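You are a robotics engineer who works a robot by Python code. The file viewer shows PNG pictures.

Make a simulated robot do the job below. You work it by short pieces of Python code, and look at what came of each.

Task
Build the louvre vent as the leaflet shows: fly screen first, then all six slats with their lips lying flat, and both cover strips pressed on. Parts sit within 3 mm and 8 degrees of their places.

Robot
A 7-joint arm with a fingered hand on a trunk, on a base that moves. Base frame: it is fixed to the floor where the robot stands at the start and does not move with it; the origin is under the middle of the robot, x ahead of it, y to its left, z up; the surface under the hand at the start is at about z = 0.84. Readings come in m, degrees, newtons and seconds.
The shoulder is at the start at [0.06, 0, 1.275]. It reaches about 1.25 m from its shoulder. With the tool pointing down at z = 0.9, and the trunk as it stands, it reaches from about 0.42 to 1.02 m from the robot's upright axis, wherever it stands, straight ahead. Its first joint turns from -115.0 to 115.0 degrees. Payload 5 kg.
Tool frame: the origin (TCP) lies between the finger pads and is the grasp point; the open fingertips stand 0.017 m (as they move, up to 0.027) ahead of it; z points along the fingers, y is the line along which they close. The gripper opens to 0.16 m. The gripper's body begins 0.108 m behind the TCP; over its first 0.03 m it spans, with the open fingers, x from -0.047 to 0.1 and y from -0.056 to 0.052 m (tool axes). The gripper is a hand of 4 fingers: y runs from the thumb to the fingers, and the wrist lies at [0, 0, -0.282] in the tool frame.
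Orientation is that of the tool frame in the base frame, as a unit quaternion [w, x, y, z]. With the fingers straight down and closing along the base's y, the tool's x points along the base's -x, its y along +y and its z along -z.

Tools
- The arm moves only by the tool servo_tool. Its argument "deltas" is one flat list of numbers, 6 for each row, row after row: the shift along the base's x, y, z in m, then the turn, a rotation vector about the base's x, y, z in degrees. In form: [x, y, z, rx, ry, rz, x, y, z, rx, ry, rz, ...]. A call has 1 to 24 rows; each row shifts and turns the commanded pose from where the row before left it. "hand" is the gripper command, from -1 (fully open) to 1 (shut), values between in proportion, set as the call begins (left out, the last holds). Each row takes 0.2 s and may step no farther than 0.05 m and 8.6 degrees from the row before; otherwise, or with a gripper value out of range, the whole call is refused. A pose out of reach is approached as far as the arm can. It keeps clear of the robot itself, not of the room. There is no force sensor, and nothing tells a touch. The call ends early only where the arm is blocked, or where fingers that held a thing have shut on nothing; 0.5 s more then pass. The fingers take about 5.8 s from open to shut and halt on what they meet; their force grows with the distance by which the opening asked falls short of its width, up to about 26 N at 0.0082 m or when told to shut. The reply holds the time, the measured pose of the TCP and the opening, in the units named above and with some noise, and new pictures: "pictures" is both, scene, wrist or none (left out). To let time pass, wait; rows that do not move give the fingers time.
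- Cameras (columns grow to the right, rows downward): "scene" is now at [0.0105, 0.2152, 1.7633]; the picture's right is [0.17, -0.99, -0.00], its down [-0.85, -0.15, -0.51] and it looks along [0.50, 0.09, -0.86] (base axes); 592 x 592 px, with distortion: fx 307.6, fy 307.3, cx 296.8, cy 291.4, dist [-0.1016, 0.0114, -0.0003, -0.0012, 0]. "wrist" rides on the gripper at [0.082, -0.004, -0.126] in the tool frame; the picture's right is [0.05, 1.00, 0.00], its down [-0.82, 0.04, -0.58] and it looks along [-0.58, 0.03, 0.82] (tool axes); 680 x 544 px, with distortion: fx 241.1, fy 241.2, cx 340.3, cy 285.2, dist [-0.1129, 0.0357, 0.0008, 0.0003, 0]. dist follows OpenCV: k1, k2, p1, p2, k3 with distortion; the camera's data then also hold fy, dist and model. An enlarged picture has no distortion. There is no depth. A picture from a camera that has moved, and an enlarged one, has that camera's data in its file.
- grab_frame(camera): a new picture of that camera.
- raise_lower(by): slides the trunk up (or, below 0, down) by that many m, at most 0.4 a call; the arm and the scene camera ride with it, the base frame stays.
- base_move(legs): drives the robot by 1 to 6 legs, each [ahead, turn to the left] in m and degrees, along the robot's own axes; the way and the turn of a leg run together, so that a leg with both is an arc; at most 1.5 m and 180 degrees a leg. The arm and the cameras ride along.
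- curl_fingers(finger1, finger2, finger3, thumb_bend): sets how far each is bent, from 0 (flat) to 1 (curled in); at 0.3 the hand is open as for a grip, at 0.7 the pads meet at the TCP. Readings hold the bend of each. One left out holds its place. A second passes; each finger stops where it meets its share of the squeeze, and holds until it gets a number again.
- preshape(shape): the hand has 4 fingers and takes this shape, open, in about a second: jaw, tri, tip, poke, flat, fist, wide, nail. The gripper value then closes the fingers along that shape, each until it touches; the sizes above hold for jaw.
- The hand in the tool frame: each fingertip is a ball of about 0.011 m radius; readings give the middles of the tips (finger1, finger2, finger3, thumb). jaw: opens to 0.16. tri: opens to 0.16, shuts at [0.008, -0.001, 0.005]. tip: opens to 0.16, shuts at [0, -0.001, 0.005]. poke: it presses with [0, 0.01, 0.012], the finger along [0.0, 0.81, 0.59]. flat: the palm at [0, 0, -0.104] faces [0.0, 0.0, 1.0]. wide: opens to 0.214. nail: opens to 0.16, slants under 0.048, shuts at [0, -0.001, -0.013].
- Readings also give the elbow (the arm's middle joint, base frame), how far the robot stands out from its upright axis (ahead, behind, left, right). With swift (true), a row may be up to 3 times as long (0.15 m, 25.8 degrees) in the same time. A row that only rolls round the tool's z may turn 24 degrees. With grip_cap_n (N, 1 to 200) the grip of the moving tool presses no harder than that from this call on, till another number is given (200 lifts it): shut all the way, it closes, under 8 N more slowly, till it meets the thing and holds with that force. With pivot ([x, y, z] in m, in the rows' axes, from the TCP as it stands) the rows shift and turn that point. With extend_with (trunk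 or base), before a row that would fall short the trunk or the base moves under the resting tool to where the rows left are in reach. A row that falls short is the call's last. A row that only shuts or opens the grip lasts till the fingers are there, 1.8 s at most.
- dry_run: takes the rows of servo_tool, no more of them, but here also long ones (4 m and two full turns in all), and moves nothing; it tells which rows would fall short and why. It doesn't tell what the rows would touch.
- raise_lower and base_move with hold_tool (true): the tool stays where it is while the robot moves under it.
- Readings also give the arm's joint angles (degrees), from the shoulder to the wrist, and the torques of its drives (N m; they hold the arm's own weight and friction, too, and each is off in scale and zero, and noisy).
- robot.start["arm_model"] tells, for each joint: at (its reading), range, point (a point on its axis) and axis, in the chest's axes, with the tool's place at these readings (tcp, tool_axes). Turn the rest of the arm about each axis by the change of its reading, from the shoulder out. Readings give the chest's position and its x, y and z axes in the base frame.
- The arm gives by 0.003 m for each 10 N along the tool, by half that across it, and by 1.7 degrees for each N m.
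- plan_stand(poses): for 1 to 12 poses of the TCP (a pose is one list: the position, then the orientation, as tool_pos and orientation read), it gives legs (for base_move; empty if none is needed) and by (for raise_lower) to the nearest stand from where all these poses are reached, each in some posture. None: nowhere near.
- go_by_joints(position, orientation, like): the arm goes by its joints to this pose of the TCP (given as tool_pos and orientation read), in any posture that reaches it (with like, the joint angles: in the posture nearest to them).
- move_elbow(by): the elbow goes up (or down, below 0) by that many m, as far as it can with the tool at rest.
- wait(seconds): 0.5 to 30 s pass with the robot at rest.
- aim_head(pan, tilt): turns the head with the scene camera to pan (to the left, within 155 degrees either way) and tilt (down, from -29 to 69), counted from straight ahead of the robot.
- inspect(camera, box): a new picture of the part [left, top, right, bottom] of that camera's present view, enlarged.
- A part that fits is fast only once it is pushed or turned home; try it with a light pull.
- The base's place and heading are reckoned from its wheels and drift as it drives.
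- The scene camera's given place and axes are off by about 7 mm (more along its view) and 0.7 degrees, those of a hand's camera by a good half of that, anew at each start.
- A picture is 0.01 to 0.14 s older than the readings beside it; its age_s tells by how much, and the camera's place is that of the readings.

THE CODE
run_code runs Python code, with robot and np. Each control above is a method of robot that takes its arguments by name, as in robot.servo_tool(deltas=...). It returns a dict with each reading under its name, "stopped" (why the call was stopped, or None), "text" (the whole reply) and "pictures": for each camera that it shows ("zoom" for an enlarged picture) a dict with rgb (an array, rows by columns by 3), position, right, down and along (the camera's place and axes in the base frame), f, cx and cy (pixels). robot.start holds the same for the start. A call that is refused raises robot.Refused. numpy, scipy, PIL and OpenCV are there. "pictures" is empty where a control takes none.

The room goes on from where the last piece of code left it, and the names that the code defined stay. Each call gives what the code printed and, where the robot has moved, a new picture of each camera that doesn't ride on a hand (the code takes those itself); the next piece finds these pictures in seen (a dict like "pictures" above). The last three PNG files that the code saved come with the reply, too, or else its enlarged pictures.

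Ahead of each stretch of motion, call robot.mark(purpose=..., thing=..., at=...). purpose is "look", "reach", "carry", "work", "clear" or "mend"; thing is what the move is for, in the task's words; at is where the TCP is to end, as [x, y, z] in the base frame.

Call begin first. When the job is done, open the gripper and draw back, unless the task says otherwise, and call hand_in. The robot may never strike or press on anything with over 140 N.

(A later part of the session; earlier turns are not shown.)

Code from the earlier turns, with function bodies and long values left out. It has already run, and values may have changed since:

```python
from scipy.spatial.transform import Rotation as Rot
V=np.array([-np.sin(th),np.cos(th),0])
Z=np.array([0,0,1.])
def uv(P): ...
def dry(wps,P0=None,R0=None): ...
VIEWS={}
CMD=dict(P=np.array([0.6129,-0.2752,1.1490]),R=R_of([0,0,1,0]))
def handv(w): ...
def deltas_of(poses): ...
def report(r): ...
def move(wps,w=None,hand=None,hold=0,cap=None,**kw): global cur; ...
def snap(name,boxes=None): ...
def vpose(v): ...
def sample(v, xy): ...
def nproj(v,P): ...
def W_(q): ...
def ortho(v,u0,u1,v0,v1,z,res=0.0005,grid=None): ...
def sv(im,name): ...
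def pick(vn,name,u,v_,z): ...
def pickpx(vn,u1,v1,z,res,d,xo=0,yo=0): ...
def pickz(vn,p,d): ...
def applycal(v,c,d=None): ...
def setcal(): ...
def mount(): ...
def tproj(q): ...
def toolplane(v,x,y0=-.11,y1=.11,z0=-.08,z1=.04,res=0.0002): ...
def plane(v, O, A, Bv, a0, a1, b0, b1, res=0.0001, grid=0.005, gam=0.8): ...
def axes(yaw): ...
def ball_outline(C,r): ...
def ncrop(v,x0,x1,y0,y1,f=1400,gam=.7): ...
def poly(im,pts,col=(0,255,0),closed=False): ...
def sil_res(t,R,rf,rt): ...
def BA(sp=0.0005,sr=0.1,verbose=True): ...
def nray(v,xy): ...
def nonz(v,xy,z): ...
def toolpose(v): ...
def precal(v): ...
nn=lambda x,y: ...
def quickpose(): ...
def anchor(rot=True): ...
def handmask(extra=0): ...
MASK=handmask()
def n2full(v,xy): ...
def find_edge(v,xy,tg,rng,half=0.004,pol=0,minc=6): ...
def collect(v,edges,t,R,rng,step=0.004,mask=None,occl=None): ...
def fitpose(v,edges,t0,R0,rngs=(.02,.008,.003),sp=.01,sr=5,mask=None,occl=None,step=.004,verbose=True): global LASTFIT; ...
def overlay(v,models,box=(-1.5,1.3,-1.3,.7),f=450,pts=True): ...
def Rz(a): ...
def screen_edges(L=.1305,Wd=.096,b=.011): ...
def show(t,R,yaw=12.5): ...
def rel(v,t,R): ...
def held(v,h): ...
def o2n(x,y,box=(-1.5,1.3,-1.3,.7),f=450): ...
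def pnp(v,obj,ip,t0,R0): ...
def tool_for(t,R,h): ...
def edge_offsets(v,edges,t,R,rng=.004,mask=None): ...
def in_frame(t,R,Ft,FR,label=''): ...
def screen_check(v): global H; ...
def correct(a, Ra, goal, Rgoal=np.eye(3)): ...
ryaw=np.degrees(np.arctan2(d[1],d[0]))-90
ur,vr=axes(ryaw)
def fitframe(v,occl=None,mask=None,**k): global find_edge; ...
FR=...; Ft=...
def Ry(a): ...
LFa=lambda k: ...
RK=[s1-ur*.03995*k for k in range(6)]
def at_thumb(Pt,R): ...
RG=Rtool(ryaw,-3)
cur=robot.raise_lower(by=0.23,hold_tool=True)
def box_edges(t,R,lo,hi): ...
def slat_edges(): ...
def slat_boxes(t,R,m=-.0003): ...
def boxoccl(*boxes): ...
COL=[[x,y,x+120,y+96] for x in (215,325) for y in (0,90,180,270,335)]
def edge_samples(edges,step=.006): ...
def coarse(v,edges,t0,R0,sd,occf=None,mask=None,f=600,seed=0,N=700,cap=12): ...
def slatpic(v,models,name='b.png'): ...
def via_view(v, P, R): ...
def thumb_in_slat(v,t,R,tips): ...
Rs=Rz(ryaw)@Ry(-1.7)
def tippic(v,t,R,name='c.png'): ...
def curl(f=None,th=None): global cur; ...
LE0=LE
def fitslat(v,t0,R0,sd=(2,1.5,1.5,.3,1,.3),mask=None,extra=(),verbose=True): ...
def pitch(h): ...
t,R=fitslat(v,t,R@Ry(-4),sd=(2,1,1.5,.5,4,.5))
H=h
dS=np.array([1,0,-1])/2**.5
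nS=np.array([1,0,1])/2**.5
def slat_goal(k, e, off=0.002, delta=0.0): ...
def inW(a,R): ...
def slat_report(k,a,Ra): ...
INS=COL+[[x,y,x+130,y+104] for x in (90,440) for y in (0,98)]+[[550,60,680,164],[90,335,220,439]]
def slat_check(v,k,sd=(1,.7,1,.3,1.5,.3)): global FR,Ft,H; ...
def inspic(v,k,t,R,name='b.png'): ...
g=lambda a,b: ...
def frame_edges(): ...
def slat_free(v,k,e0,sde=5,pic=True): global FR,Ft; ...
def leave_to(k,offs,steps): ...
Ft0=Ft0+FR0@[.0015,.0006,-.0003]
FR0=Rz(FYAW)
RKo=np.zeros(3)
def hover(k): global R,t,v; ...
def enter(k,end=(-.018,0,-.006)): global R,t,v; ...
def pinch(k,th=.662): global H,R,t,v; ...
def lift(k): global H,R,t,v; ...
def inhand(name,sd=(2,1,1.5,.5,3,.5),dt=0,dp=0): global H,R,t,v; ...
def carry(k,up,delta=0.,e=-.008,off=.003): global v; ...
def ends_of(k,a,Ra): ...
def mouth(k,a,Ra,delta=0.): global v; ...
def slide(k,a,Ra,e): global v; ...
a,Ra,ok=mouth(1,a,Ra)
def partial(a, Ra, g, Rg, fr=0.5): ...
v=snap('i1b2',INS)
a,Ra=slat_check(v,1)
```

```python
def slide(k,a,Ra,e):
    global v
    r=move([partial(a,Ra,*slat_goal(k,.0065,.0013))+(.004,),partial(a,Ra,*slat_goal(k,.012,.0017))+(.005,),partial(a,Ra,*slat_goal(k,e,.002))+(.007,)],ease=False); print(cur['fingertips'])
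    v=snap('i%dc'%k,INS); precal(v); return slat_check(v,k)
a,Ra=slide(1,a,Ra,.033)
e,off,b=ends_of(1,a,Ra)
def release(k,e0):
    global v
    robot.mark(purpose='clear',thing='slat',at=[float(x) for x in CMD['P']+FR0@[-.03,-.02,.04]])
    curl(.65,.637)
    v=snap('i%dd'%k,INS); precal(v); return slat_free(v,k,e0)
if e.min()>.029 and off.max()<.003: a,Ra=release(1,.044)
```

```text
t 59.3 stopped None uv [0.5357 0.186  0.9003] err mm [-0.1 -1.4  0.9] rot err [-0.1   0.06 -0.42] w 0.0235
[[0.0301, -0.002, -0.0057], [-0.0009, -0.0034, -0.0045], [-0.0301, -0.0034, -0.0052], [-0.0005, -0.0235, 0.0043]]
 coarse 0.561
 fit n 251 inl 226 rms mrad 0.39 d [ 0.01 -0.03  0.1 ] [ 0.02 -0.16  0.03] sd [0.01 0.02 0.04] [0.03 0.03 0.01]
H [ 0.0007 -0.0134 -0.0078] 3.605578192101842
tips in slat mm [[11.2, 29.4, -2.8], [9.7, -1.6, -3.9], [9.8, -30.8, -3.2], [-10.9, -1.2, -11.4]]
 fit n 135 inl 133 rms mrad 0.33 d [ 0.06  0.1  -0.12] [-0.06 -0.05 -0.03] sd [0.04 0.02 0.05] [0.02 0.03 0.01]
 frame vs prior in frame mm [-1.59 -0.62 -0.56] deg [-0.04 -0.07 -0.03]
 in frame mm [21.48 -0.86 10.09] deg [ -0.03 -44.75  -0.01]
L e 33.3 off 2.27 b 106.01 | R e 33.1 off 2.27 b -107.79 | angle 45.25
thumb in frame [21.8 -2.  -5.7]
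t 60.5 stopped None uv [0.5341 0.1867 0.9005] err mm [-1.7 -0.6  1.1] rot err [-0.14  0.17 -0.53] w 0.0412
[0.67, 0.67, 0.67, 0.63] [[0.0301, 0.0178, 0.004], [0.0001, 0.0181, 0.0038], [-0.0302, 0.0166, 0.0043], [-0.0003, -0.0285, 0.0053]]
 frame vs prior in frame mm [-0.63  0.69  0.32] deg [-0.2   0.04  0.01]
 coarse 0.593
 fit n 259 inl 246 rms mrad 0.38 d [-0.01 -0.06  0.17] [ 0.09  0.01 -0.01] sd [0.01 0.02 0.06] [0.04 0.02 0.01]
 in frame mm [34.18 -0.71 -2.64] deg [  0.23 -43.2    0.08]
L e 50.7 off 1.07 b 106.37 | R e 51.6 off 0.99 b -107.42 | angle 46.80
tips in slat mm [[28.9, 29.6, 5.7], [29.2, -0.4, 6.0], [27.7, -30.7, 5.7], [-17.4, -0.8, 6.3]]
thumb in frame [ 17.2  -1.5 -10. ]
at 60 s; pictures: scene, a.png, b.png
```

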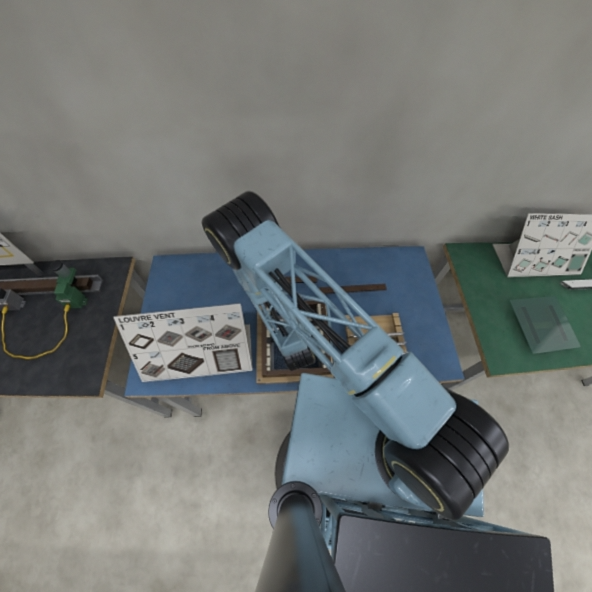

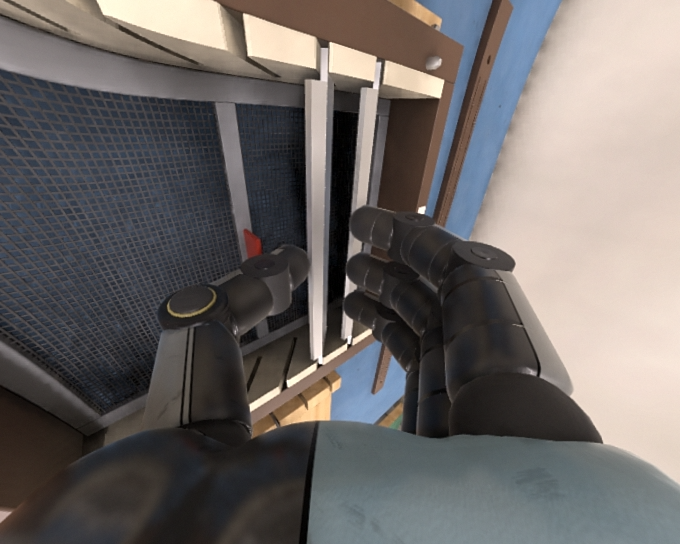

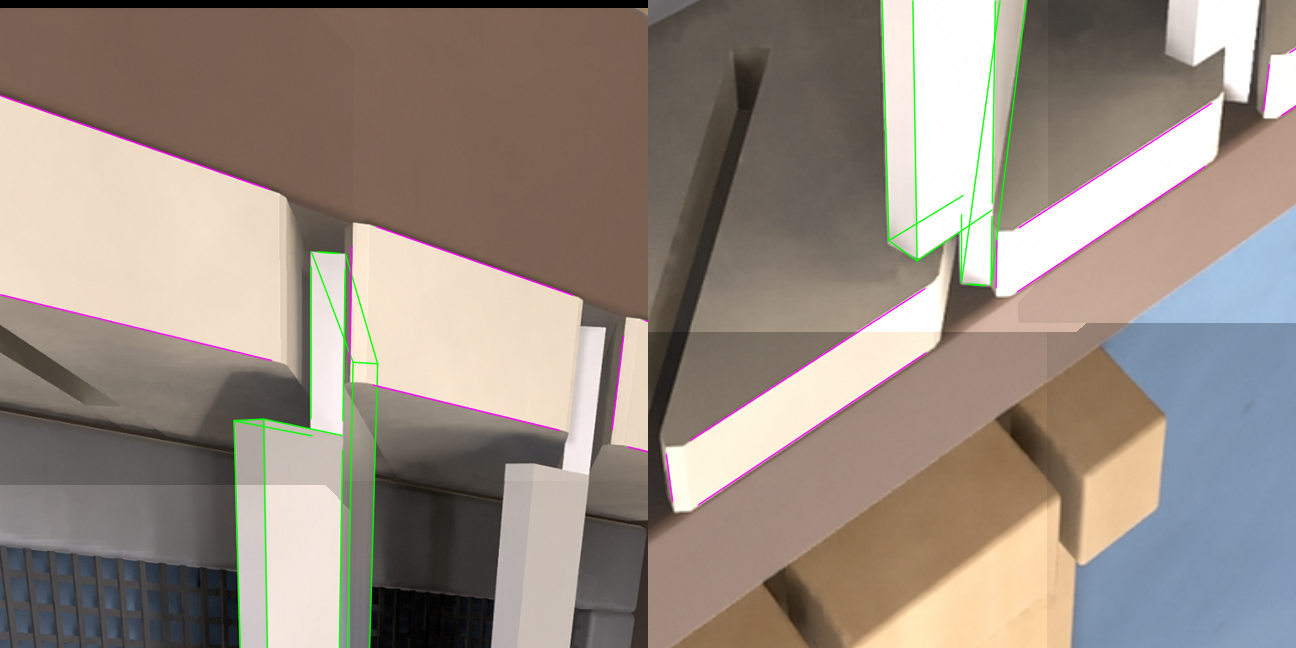

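```python
THUMB=np.array([0,-.0275,.0042])
def hover(k,pre=()):
    global v,t,R,RKo
    Ph,Rh=at_thumb(RK[k]+RKo-ur*.023+Z*.029,RG)
    P0,R0=CMD['P'].copy(),CMD['R'].copy()
    if pre: move([(P0+FR0@np.array(o),R0,s) for o,s in pre],ease=False)
    robot.mark(purpose='reach',thing='slat',at=[float(x) for x in at_thumb(RK[k]-ur*.018-Z*.006,RG)[0]])
    wps=[(Ph+V*.06+Z*.012,RG),(Ph,Rh)]
    d=dry(wps,CMD['P'],CMD['R']); assert d.startswith('every'),d
    r=move(wps,step=.04,blend=.8); print(r['joint angles'],r['fingertips'])
    v=snap('g%d'%k,COL); precal(v); t,R=fitslat(v,RK[k]+RKo,Rs,sd=(2.5,1.5,1.2,.3,.5,.3)); a,Ra=in_frame(t,R,RK[k],Rz(ryaw),'slat vs prior'); slatpic(v,[(LE0,t,R,(0,255,0))])
    inl=(np.abs(LASTFIT[1])<.0012).sum(); ok=inl>215 and np.abs(t-RK[k]-RKo).max()<.004
    if ok: RKo=t-RK[k]
    return ok
RKo=-ur*.003+V*.001-Z*.0007
if hover(2,[((-.006,-.006,.001),.007),((-.028,-.02,.04),.02)]): q=enter(2,(-.018,0,-.0072))
```

```text
t 61.8 stopped None uv [0.508  0.167  0.9396] err mm [ 0.1 -0.2  0.2] rot err [-0.15 -0.11 -0.34] w 0.042
t 64.3 stopped None uv [ 0.4889 -0.1314  0.9225] err mm [-1.6  0.2  1.4] rot err [ 0.17 -0.08  0.1 ] w 0.0411
[-0.8, 66.4, -3.2, 120.6, -29.5, -4.7, 15.7] [[0.0303, 0.0205, 0.0059], [0.0004, 0.0213, 0.0066], [-0.0303, 0.0211, 0.0067], [0.0001, -0.0271, 0.004]]
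 coarse 0.612
 fit n 281 inl 277 rms mrad 0.46 d [ 0.03 -0.08  0.44] [ 0.18 -0.07 -0.02] sd [0.01 0.03 0.09] [0.06 0.02 0.01]
slat vs prior in frame mm [-2.26 -0.9   0.89] deg [ 0.   -1.77 -0.21]
t 65.8 stopped None uv [ 0.4964 -0.1331  0.8862] err mm [-1.9 -0.8  1.7] rot err [ 0.01 -0.07  0.1 ] w 0.0411
 coarse 0.596
 fit n 282 inl 260 rms mrad 0.48 d [-0.02  0.   -0.07] [-0.05 -0.25  0.01] sd [0.01 0.02 0.05] [0.03 0.02 0.01]
tips in slat mm [[29.4, 30.5, -11.8], [30.2, 0.6, -12.5], [30.1, -30.1, -12.6], [-17.8, 0.2, -6.1]]
at 66 s; pictures: scene, a.png, b.png, c.png
```

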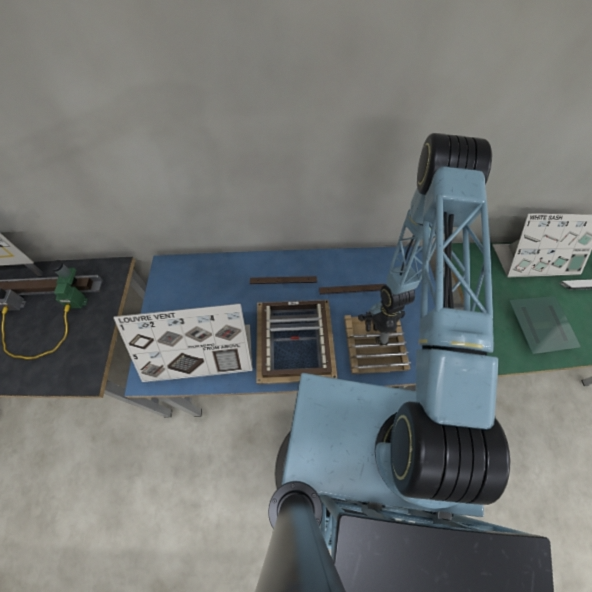

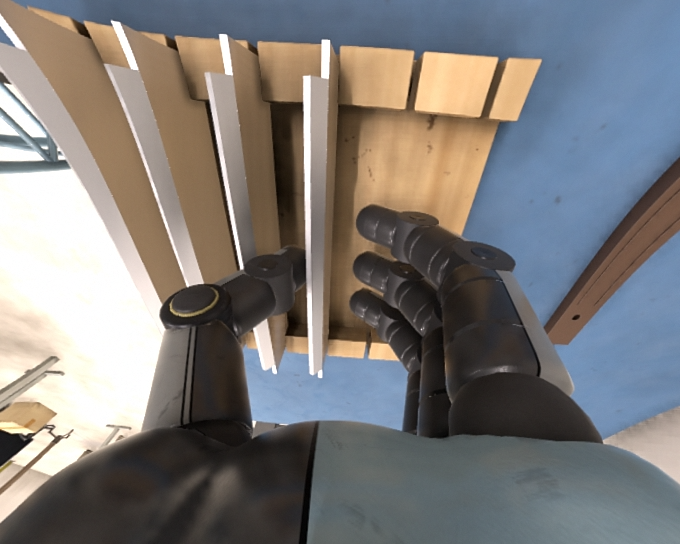

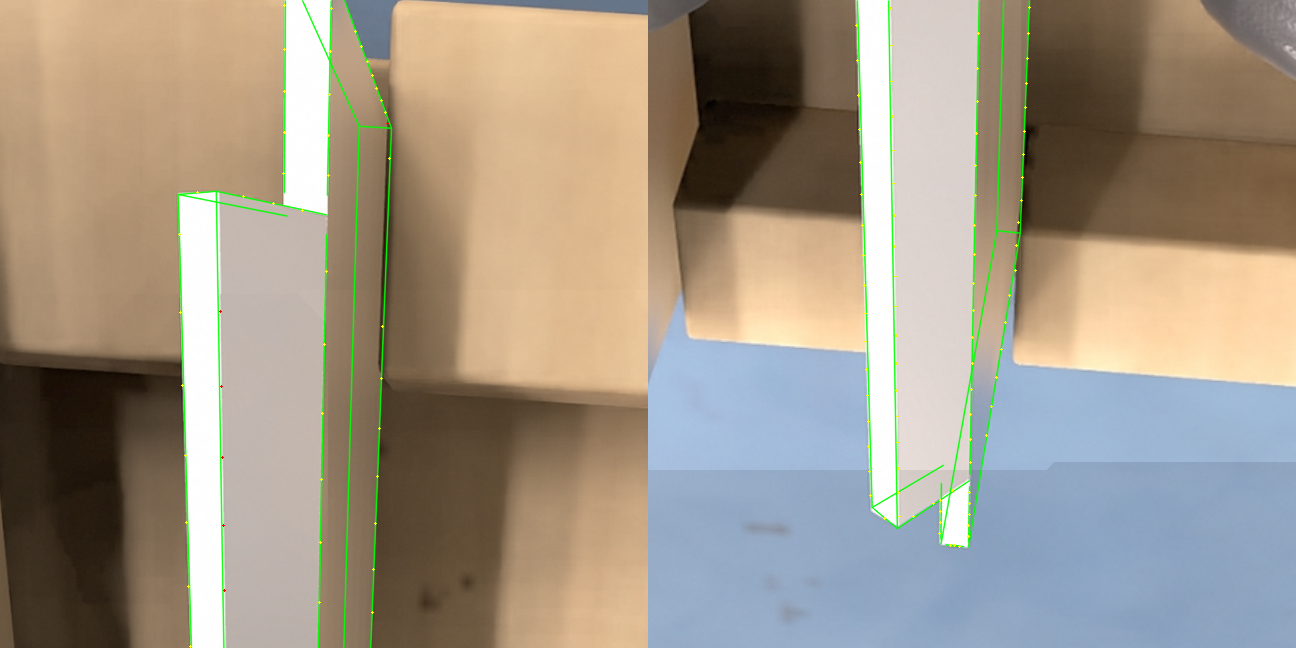

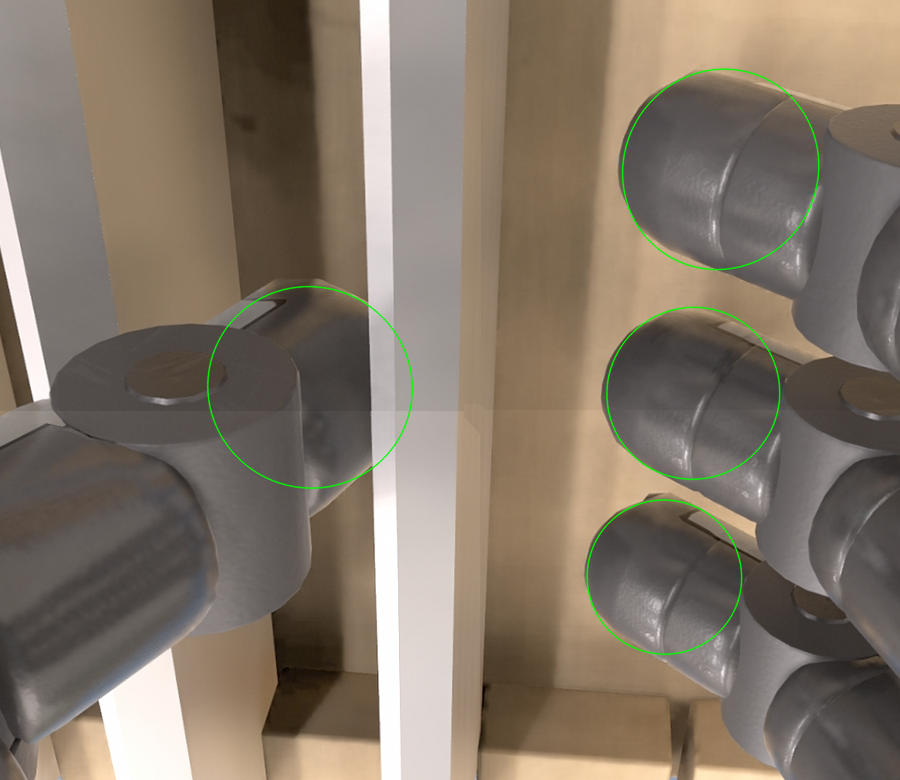

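```python
HN=(np.array([0,-.0135,-.008]),None)
def lift(k):
    robot.mark(purpose='carry',thing='slat',at=[float(x) for x in Ft0+FR0@[LFa(k)+.005,0,.015]])
    r=move([(CMD['P']+Z*.012+ur*.002,CMD['R'],.006),(CMD['P']+Z*.03+ur*.0025,CMD['R'],.012)],ease=False); print(cur['fingertips'])
    q=inhand('g%dd'%k,dt=-ur*.004+Z*.003,dp=-2); return abs(H[0][1]+.0135)<.003 and abs(H[0][2]+.008)<.004 and abs(pitch(H)-4)<4
q=pinch(2)
if lift(2): a,Ra=carry(2,.037,e=-.006)
```

```text
t 67.0 stopped None uv [ 0.4967 -0.1331  0.8858] err mm [-1.6 -0.8  1.3] rot err [ 0.01 -0.07  0.1 ] w 0.0242
[0.74, 0.75, 0.75, 0.66] [[0.0304, 0.0022, -0.0017], [0.0006, 0.0021, -0.002], [-0.0308, 0.0021, -0.0018], [-0.0002, -0.0216, 0.0036]]
 coarse 0.59
 fit n 269 inl 248 rms mrad 0.46 d [ 0.03 -0.08  0.18] [ 0.11 -0.03  0.01] sd [0.01 0.02 0.05] [0.03 0.02 0.01]
slat vs prior in frame mm [ 1.12 -0.9   0.15] deg [ 0.07  0.44 -0.19]
tips in slat mm [[10.7, 30.6, -2.9], [10.7, 0.8, -2.5], [10.7, -30.6, -2.7], [-13.3, -0.1, -7.2]]
[-0.0002 -0.0087 -0.0041] 2.3414273911964374
t 68.3 stopped None uv [ 0.4998 -0.1323  0.9148] err mm [-0.9 -0.1  0.3] rot err [ 0.08 -0.15  0.03] w 0.0229
[[0.0302, -0.002, -0.002], [0.0004, -0.002, -0.0035], [-0.0301, -0.0016, -0.0046], [0.0001, -0.0232, 0.0042]]
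 coarse 0.558
 fit n 268 inl 241 rms mrad 0.49 d [-0.03 -0.01  0.11] [0.03 0.03 0.01] sd [0.01 0.02 0.04] [0.03 0.02 0.01]
tips in slat mm [[10.3, 30.4, -5.7], [10.4, 0.6, -4.1], [10.9, -29.9, -2.9], [-11.2, 0.2, -10.5]]
[-0.0002 -0.0126 -0.0069] 3.497661678357323
every row is in reach
t 71.9 stopped None uv [0.4692 0.1881 0.9291] err mm [-1.3  0.2  0.7] rot err [-0.25 -0.04 -0.  ] w 0.023
[[0.0302, -0.002, -0.002], [-0.001, -0.0017, -0.0037], [-0.0298, -0.0019, -0.0029], [0.0001, -0.0232, 0.0042]] [-52.6, 78.8, 1.4, 131.6, 29.1, -67.4, 19.4] [0.4393 0.3098 1.5584]
 coarse 0.545
 fit n 258 inl 237 rms mrad 0.38 d [-0.02  0.04 -0.08] [-0.03 -0.03  0.02] sd [0.01 0.02 0.04] [0.03 0.02 0.01]
H [-0.0002 -0.0122 -0.007 ] 3.185257986002345
tips in slat mm [[9.9, 30.4, -5.6], [10.3, -0.8, -3.9], [10.1, -29.6, -4.6], [-11.6, 0.2, -10.6]]
 fit n 167 inl 165 rms mrad 0.24 d [ 0.09  0.04 -0.07] [-0.06 -0.06 -0.02] sd [0.04 0.01 0.03] [0.02 0.03 0.01]
 frame vs prior in frame mm [ 0.04 -1.68  0.08] deg [-0.14 -0.01 -0.  ]
 in frame mm [-44.2    1.21  37.58] deg [ -0.21 -44.56  -0.14]
L e -6.1 off 1.32 b 107.91 | R e -7.0 off 1.14 b -105.88 | angle 45.44
thumb in frame [-45.    1.4  21.9]
at 72 s; pictures: scene, c.png, a.png, b.png
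```

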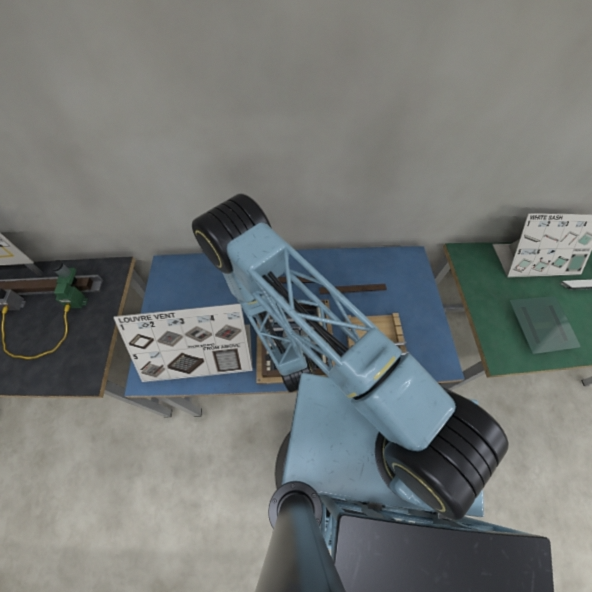

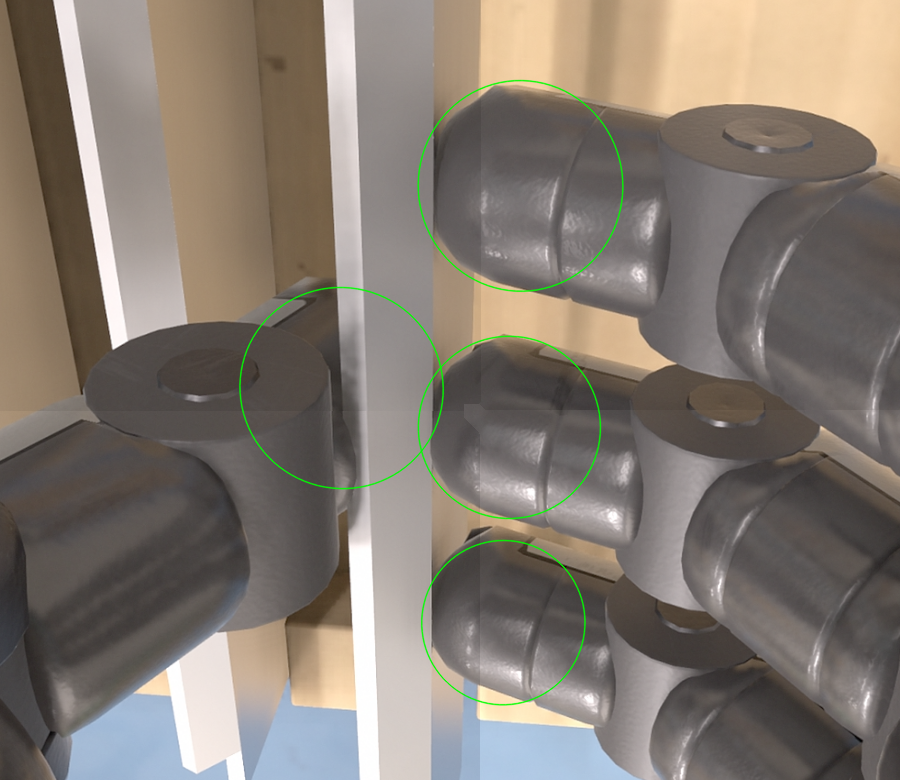

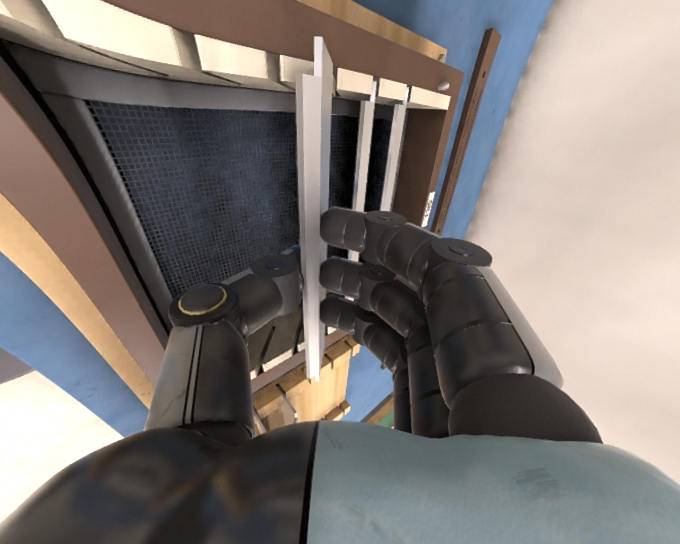

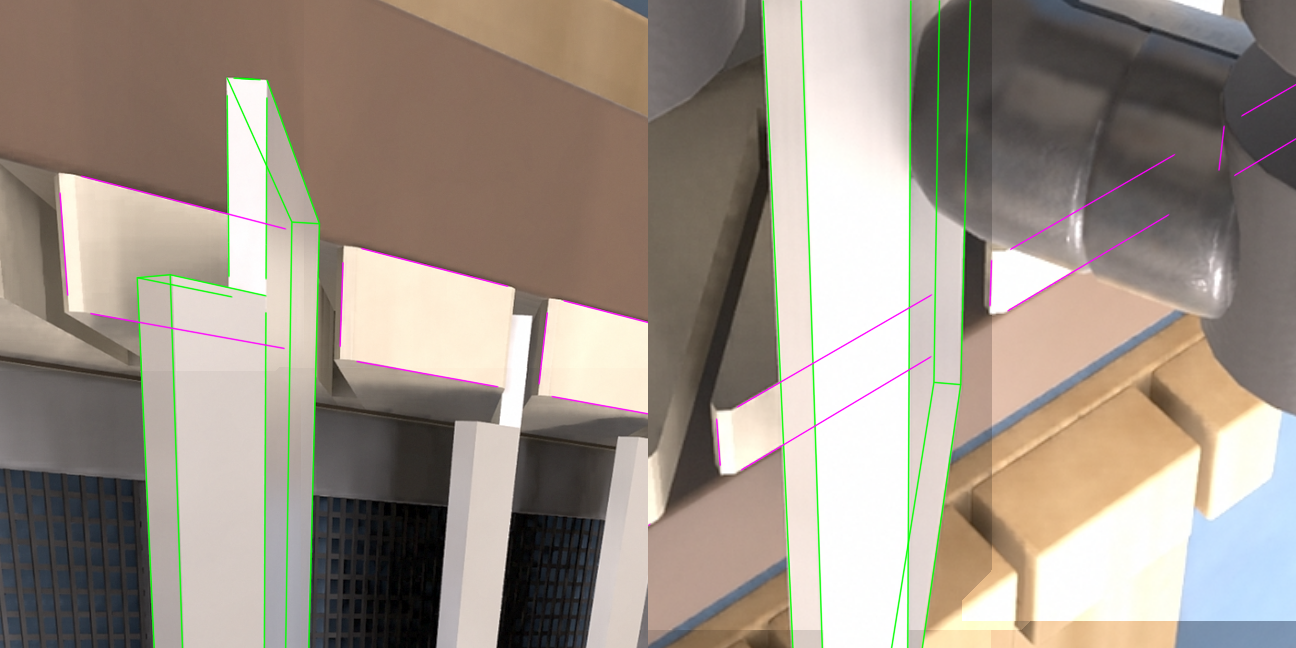

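```python
ERR={}
def cmd_err(n):
    v=VIEWS[n]; 
    import io,contextlib
    with contextlib.redirect_stdout(io.StringIO()): F=fitframe(v,occl=boxoccl(*slat_boxes(*held(v,H),.002)),mask=MASK,verbose=False)
    P,Rt=toolpose(v); pa=F[1].T@(P-F[0]); Ra_=F[1].T@Rt; pc=FR0.T@(v['cmd']['P']-Ft0); Rc=FR0.T@v['cmd']['R']
    pr=FR0.T@(np.array(v['read']['tool_pos'])-Ft0)
    ERR[n]=np.r_[(pa-pc)*1000,Rot.from_matrix(Ra_@Rc.T).as_rotvec(degrees=True)]; print(n,np.round(ERR[n],2),'reading-cmd',np.round((pr-pc)*1000,1))
for n in ('i0','i0b','i0c','i0d','i1','i1b','i1b2','i1c','i1d','i2'): cmd_err(n)
```

```text
i0 [-0.98 -0.62  1.13 -0.31 -0.06 -0.14] reading-cmd [-0.3 -0.3  1.2]
i0b [-0.2  -0.2   0.65 -0.1  -0.22 -0.16] reading-cmd [-0.9 -1.   1.3]
i0c [-0.65  0.09  0.66  0.09  0.1  -0.17] reading-cmd [-0.6 -1.   1.8]
i0d [-0.62  0.06  0.26  0.12  0.09 -0.16] reading-cmd [-0.9 -0.8  1.5]
i1 [-0.44  1.2   0.31  0.19 -0.03 -0.15] reading-cmd [-0.5  2.4  1.5]
i1b [-0.69  0.25  0.13 -0.11  0.13 -0.25] reading-cmd [-0.6 -1.3 -0.2]
i1b2 [-0.35  0.02  0.47 -0.03 -0.09 -0.37] reading-cmd [-0.5  0.5  0.7]
i1c [ 0.09 -0.9   0.63 -0.02 -0.09 -0.45] reading-cmd [-0.1 -1.4  0.9]
i1d [-1.36 -0.56  0.31 -0.02 -0.02 -0.44] reading-cmd [-1.7 -0.6  1.1]
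i2 [-1.67  1.15 -0.97 -0.1   0.12 -0.19] reading-cmd [-1.3  0.2  0.7]
at 72 s; pictures: none, as the robot has not moved
```

```python
def note_err(v):
    P,Rt=toolpose(v); pa=FR.T@(P-Ft); pc=FR0.T@(v['cmd']['P']-Ft0)
    e=np.r_[(pa-pc)*1000,Rot.from_matrix(FR.T@Rt@(FR0.T@v['cmd']['R']).T).as_rotvec(degrees=True)]; print('cmd err',np.round(e,2)); return e
EM=np.array([-.7,.1,.3,-.03,0,-.22])
def cmd_for(g,Rg,e,h=None):
    P,R=tool_for(*inW(g,Rg),H if h is None else h); return P-FR0@e[:3]/1000,FR0@Rot.from_rotvec(-e[3:],degrees=True).as_matrix()@FR0.T@R
def mouth(k,delta=0.,e1=.003):
    global v
    e=.5*(EM+note_err(v))
    r=move([cmd_for(*slat_goal(k,-.003,.0022,delta),e)+(.005,),cmd_for(*slat_goal(k,e1,.0019,delta),e)+(.004,)],ease=False)
    v=snap('i%db'%k,INS); precal(v); a,Ra=slat_check(v,k); e,off,b=ends_of(k,a,Ra)
    return a,Ra,(off.max()<.003 and off.min()>.0005 and abs(b)<.0011 and e.min()>.001)
def slide(k,e1):
    global v
    e=.5*(EM+note_err(v))
    r=move([cmd_for(*slat_goal(k,.0065,.0013),e)+(.004,),cmd_for(*slat_goal(k,.012,.0017),e)+(.005,),cmd_for(*slat_goal(k,e1,.0018),e)+(.007,)],ease=False); print(cur['fingertips'])
    v=snap('i%dc'%k,INS); precal(v); return slat_check(v,k)
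a,Ra,ok=mouth(2)
if ok:
    a,Ra=slide(2,.028); e,off,b=ends_of(2,a,Ra)
    if e.min()>.025 and off.max()<.003: a,Ra=release(2,.046)
```

```text
cmd err [-1.67  1.15 -0.97 -0.1   0.12 -0.19]
t 72.9 stopped None uv [0.4785 0.1865 0.9215] err mm [ 1.5 -0.8  0.2] rot err [ 0.08 -0.    0.13] w 0.023
 coarse 0.558
 fit n 263 inl 239 rms mrad 0.38 d [-0.01  0.01 -0.04] [-0.03 -0.07  0.02] sd [0.01 0.02 0.04] [0.03 0.02 0.01]
H [-0.0002 -0.0122 -0.007 ] 3.1679246095886815
tips in slat mm [[9.9, 30.4, -5.6], [10.3, -0.8, -3.9], [10.1, -29.6, -4.6], [-11.6, 0.2, -10.6]]
 fit n 158 inl 153 rms mrad 0.21 d [ 0.14  0.07 -0.11] [-0.08 -0.07 -0.03] sd [0.04 0.01 0.03] [0.02 0.03 0.01]
 frame vs prior in frame mm [ 0.28  0.13 -0.66] deg [-0.12  0.03 -0.06]
 in frame mm [-36.14  -0.94  31.27] deg [  0.37 -45.09   0.12]
L e 2.9 off 2.93 b 106.26 | R e 4.3 off 2.82 b -107.53 | angle 44.91
thumb in frame [-36.8  -0.6  15.6]
cmd err [-0.14 -0.26 -0.09  0.22 -0.05  0.05]
t 74.2 stopped None uv [0.4944 0.1868 0.9046] err mm [ 0.5 -1.2  1.5] rot err [-0.18  0.08 -0.19] w 0.023
[[0.0302, -0.002, -0.002], [-0.001, -0.0017, -0.0037], [-0.0298, -0.0019, -0.0029], [0.0001, -0.0232, 0.0042]]
 coarse 0.585
 fit n 263 inl 238 rms mrad 0.39 d [-0.03  0.06 -0.13] [-0.07 -0.11  0.03] sd [0.01 0.02 0.04] [0.03 0.02 0.01]
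H [-0.0002 -0.0122 -0.007 ] 3.120812353695425
tips in slat mm [[9.9, 30.4, -5.6], [10.3, -0.8, -3.8], [10.1, -29.6, -4.6], [-11.6, 0.2, -10.6]]
 fit n 163 inl 160 rms mrad 0.28 d [ 0.09  0.07 -0.08] [-0.07 -0.06 -0.03] sd [0.03 0.01 0.03] [0.02 0.02 0.01]
 frame vs prior in frame mm [ 0.72 -0.86  0.43] deg [-0.12  0.01 -0.05]
 in frame mm [-19.86  -0.09  12.72] deg [ -0.32 -45.01  -0.14]
L e 28.9 off 1.22 b 106.54 | R e 27.6 off 1.21 b -107.26 | angle 44.99
thumb in frame [-20.6   0.1  -3. ]
t 75.5 stopped None uv [0.4943 0.1869 0.9051] err mm [ 0.4 -1.2  2. ] rot err [-0.08  0.02 -0.25] w 0.0422
[0.66, 0.66, 0.66, 0.62] [[0.0305, 0.019, 0.0051], [-0.0001, 0.0181, 0.0052], [-0.0294, 0.0187, 0.0062], [0.0007, -0.0299, 0.0043]]
 frame vs prior in frame mm [ 0.01 -0.36  0.49] deg [-0.14 -0.03 -0.08]
 coarse 0.608
 fit n 261 inl 252 rms mrad 0.38 d [ 0.01 -0.11  0.32] [ 0.19 -0.02 -0.02] sd [0.01 0.02 0.06] [0.04 0.02 0.01]
 in frame mm [-3.11 -0.7  -2.98] deg [  0.22 -43.88   0.08]
L e 50.7 off 1.08 b 106.38 | R e 51.6 off 1.04 b -107.42 | angle 46.12
tips in slat mm [[30.2, 30.7, 9.4], [29.3, 0.1, 9.6], [29.9, -29.2, 8.9], [-18.6, 0.9, 12.2]]
thumb in frame [-25.    0.2  -7.1]
at 76 s; pictures: scene, a.png, b.png
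```

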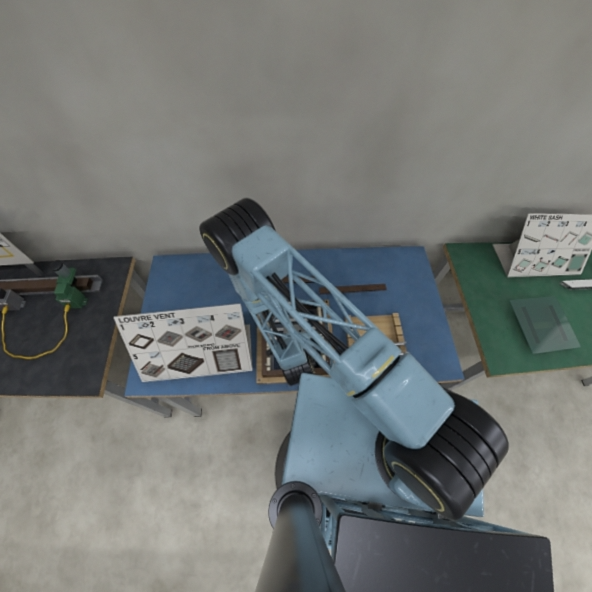

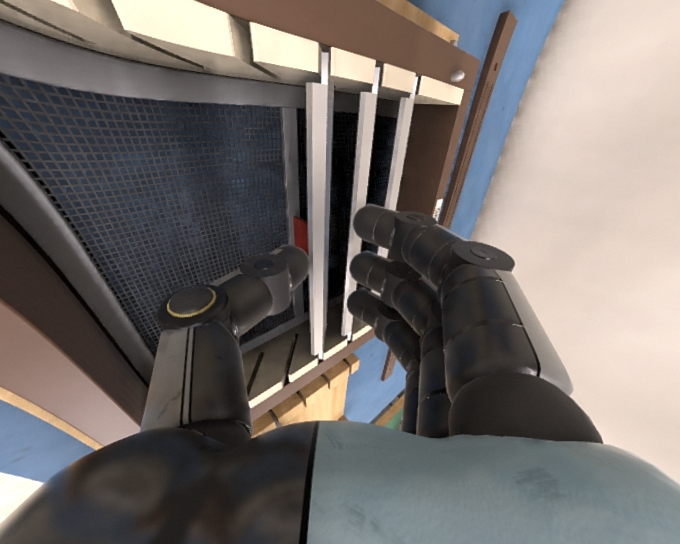

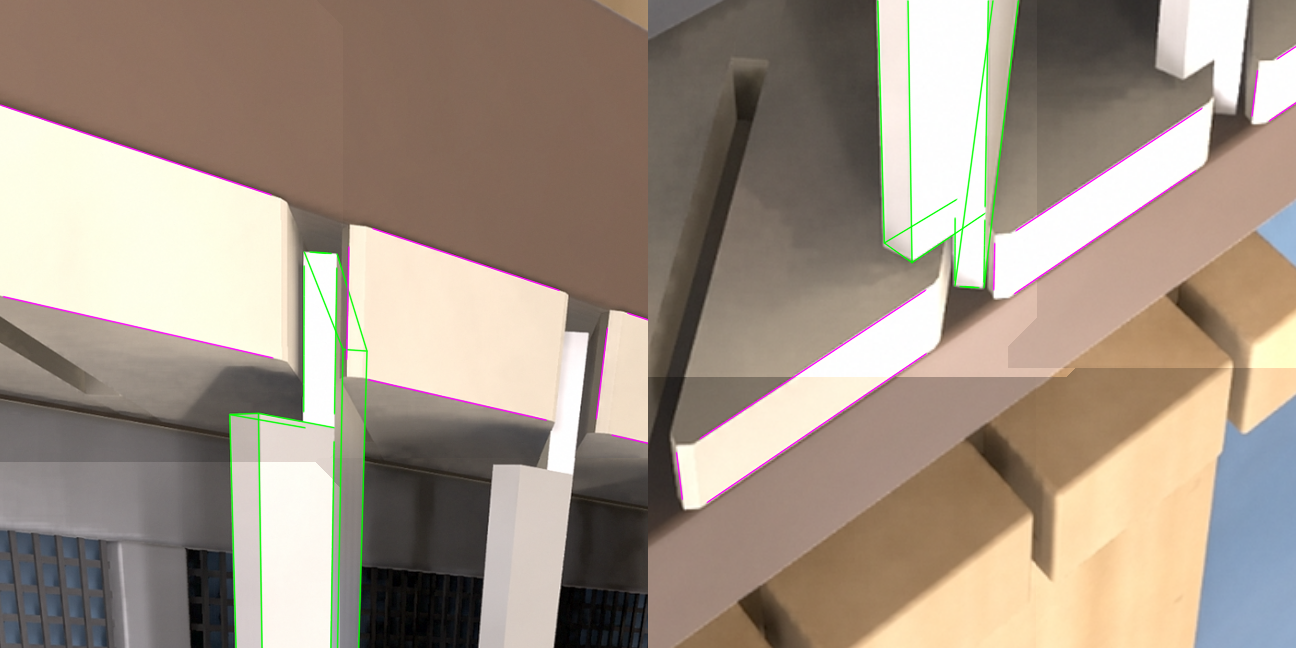

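```python
ok=hover(3,[((-.005,-.004,.003),.008),((-.028,-.02,.038),.02)])
if ok:
    q=enter(3,(-.018,0,-.0072))
    if abs(q[3,0]+.018)<.002 and abs(q[3,2]+.007)<.002:
        q=pinch(3); print(lift(3))
```

```text
t 76.9 stopped None uv [0.4674 0.1668 0.9425] err mm [ 1.4 -1.1  1.4] rot err [-0.03  0.06 -0.13] w 0.0402
t 79.4 stopped None uv [ 0.4518 -0.1342  0.9212] err mm [ 0.4 -0.3 -1.5] rot err [-0.05  0.19 -0.13] w 0.0407
[-2.6, 67.0, -6.2, 124.8, -29.7, -9.9, 16.3] [[0.0298, 0.0211, 0.0062], [0.0005, 0.02, 0.0053], [-0.0301, 0.0215, 0.0064], [0.0003, -0.0269, 0.0039]]
 coarse 0.614
 fit n 283 inl 280 rms mrad 0.47 d [ 0.04 -0.02  0.14] [ 0.05  0.1  -0.  ] sd [0.01 0.02 0.07] [0.05 0.02 0.01]
slat vs prior in frame mm [-0.72  0.22  0.66] deg [ 0.04 -1.67 -0.11]
t 80.8 stopped None uv [ 0.4569 -0.1331  0.8865] err mm [-0.3  0.1  0.6] rot err [-0.14  0.12 -0.13] w 0.0407
 coarse 0.588
 fit n 283 inl 261 rms mrad 0.49 d [-0.03  0.03 -0.12] [-0.06  0.01  0.06] sd [0.01 0.02 0.05] [0.03 0.02 0.01]
tips in slat mm [[30.2, 28.7, -11.2], [29.2, -0.5, -10.1], [30.5, -31.2, -11.1], [-17.5, -0.7, -4.8]]
at 81 s; pictures: scene, a.png, b.png, c.png
```

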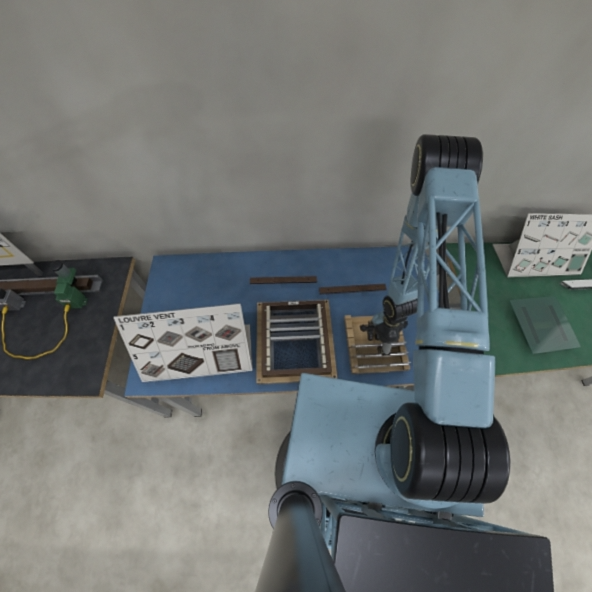

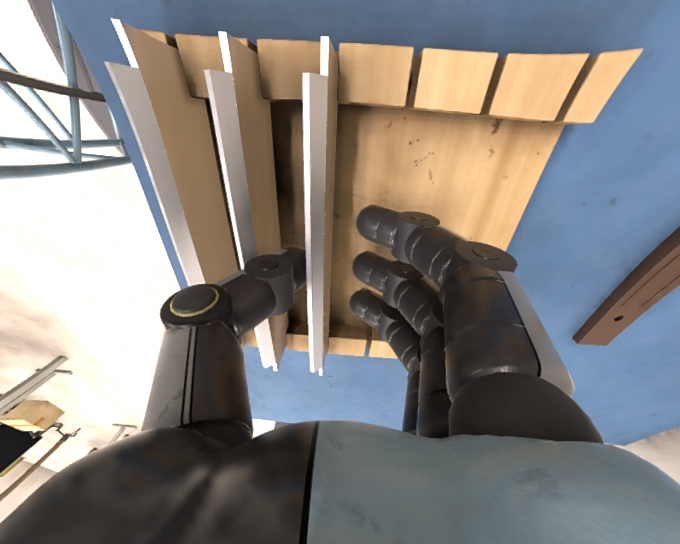

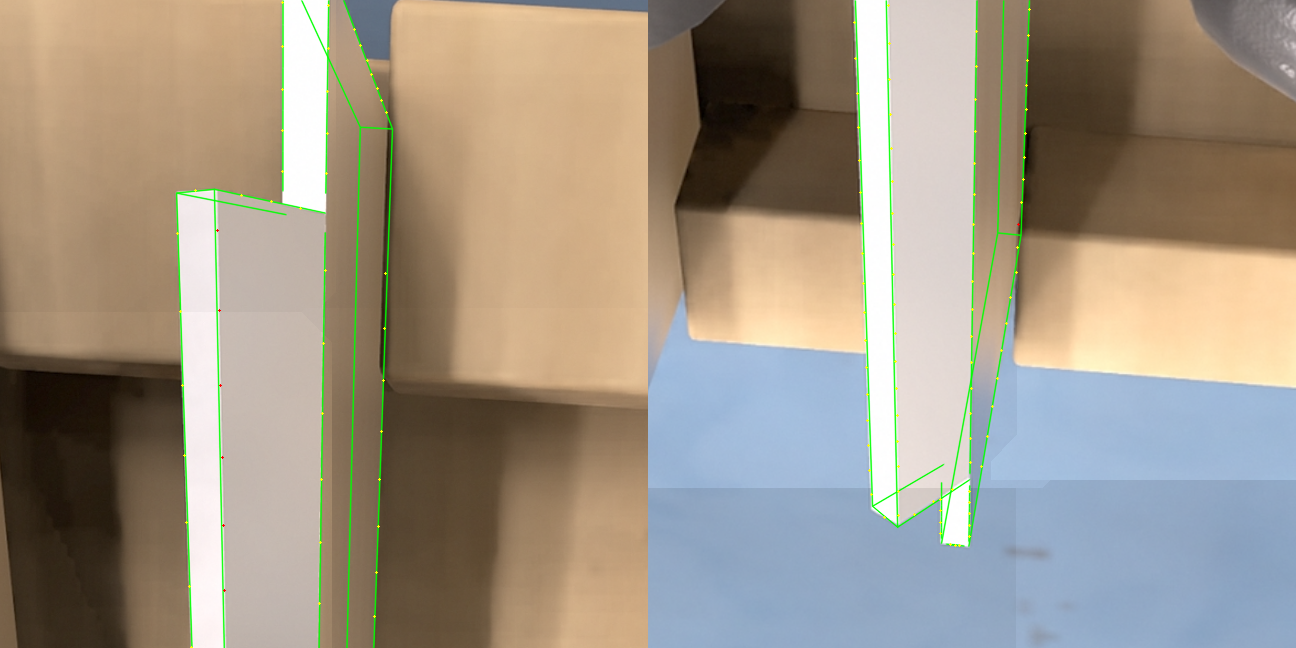

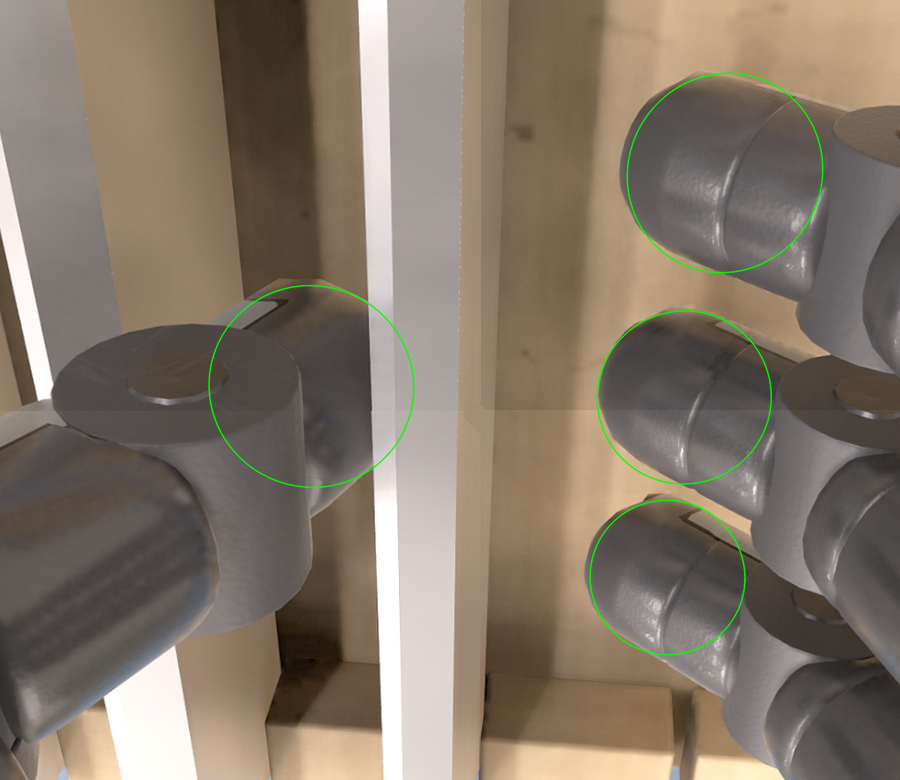

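```python
q=pinch(3)
if lift(3): a,Ra=carry(3,.037,delta=2,e=-.006,off=.0035)
```

```text
t 82.0 stopped None uv [ 0.4574 -0.1332  0.8861] err mm [0.2 0.1 0.2] rot err [-0.16 -0.05 -0.22] w 0.0246
[0.75, 0.74, 0.75, 0.66] [[0.0301, 0.0016, -0.0018], [0.0003, 0.0019, -0.0011], [-0.0297, 0.002, -0.0016], [-0.0005, -0.0219, 0.0052]]
 coarse 0.581
 fit n 268 inl 250 rms mrad 0.47 d [ 0.03 -0.06  0.15] [-0.04  0.09  0.02] sd [0.01 0.02 0.05] [0.03 0.02 0.01]
slat vs prior in frame mm [-0.16  0.92 -0.36] deg [-0.02  0.76 -0.19]
tips in slat mm [[10.0, 29.3, -1.9], [10.2, -0.5, -2.5], [10.3, -30.5, -1.8], [-13.8, -1.4, -7.8]]
[ 0.0008 -0.0084 -0.0032] 2.1990347726905948
t 83.2 stopped None uv [ 0.4588 -0.1324  0.9174] err mm [-0.9  0.8  1.5] rot err [-0.25 -0.12 -0.21] w 0.023
[[0.0299, -0.0003, -0.0041], [0.0006, -0.0009, -0.0025], [-0.0304, -0.0013, -0.0034], [0.0005, -0.0232, 0.005]]
 coarse 0.559
 fit n 267 inl 242 rms mrad 0.5 d [-0.01 -0.11  0.22] [ 0.12 -0.02 -0.01] sd [0.01 0.02 0.04] [0.03 0.02 0.01]
tips in slat mm [[11.3, 29.1, -3.3], [10.8, -0.2, -4.7], [10.6, -31.2, -3.7], [-11.9, -0.4, -10.9]]
[ 0.0008 -0.012  -0.0066] 3.4326084256157983
every row is in reach
t 86.7 stopped None uv [0.4328 0.1863 0.9286] err mm [-1.7 -0.4 -0.6] rot err [-0.29  0.04  0.08] w 0.023
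[[0.0301, -0.0023, -0.0042], [0.0002, -0.0017, -0.0034], [-0.0298, -0.0017, -0.0039], [0.0005, -0.0232, 0.005]] [-52.5, 79.6, 4.1, 134.2, 30.2, -69.8, 18.9] [0.4384 0.3071 1.5501]
 coarse 0.536
 fit n 260 inl 234 rms mrad 0.37 d [-0.02  0.04 -0.06] [-0.05 -0.19  0.04] sd [0.01 0.02 0.04] [0.03 0.02 0.01]
H [ 0.0008 -0.0126 -0.0068] 3.0431767826973086
tips in slat mm [[10.0, 29.3, -3.2], [10.7, -0.6, -4.0], [11.0, -30.6, -3.4], [-11.2, -0.5, -11.2]]
 fit n 181 inl 172 rms mrad 0.22 d [ 0.14  0.05 -0.05] [-0.07 -0.05 -0.01] sd [0.04 0.01 0.03] [0.02 0.03 0.01]
 frame vs prior in frame mm [0.02 0.43 1.37] deg [-0.08  0.02 -0.01]
 in frame mm [-80.39   0.48  39.23] deg [ -0.26 -42.76   0.05]
L e -6.9 off 1.22 b 107.20 | R e -7.7 off 1.78 b -106.59 | angle 47.23
thumb in frame [-81.   -0.   23.4]
at 87 s; pictures: scene, c.png, a.png, b.png
```

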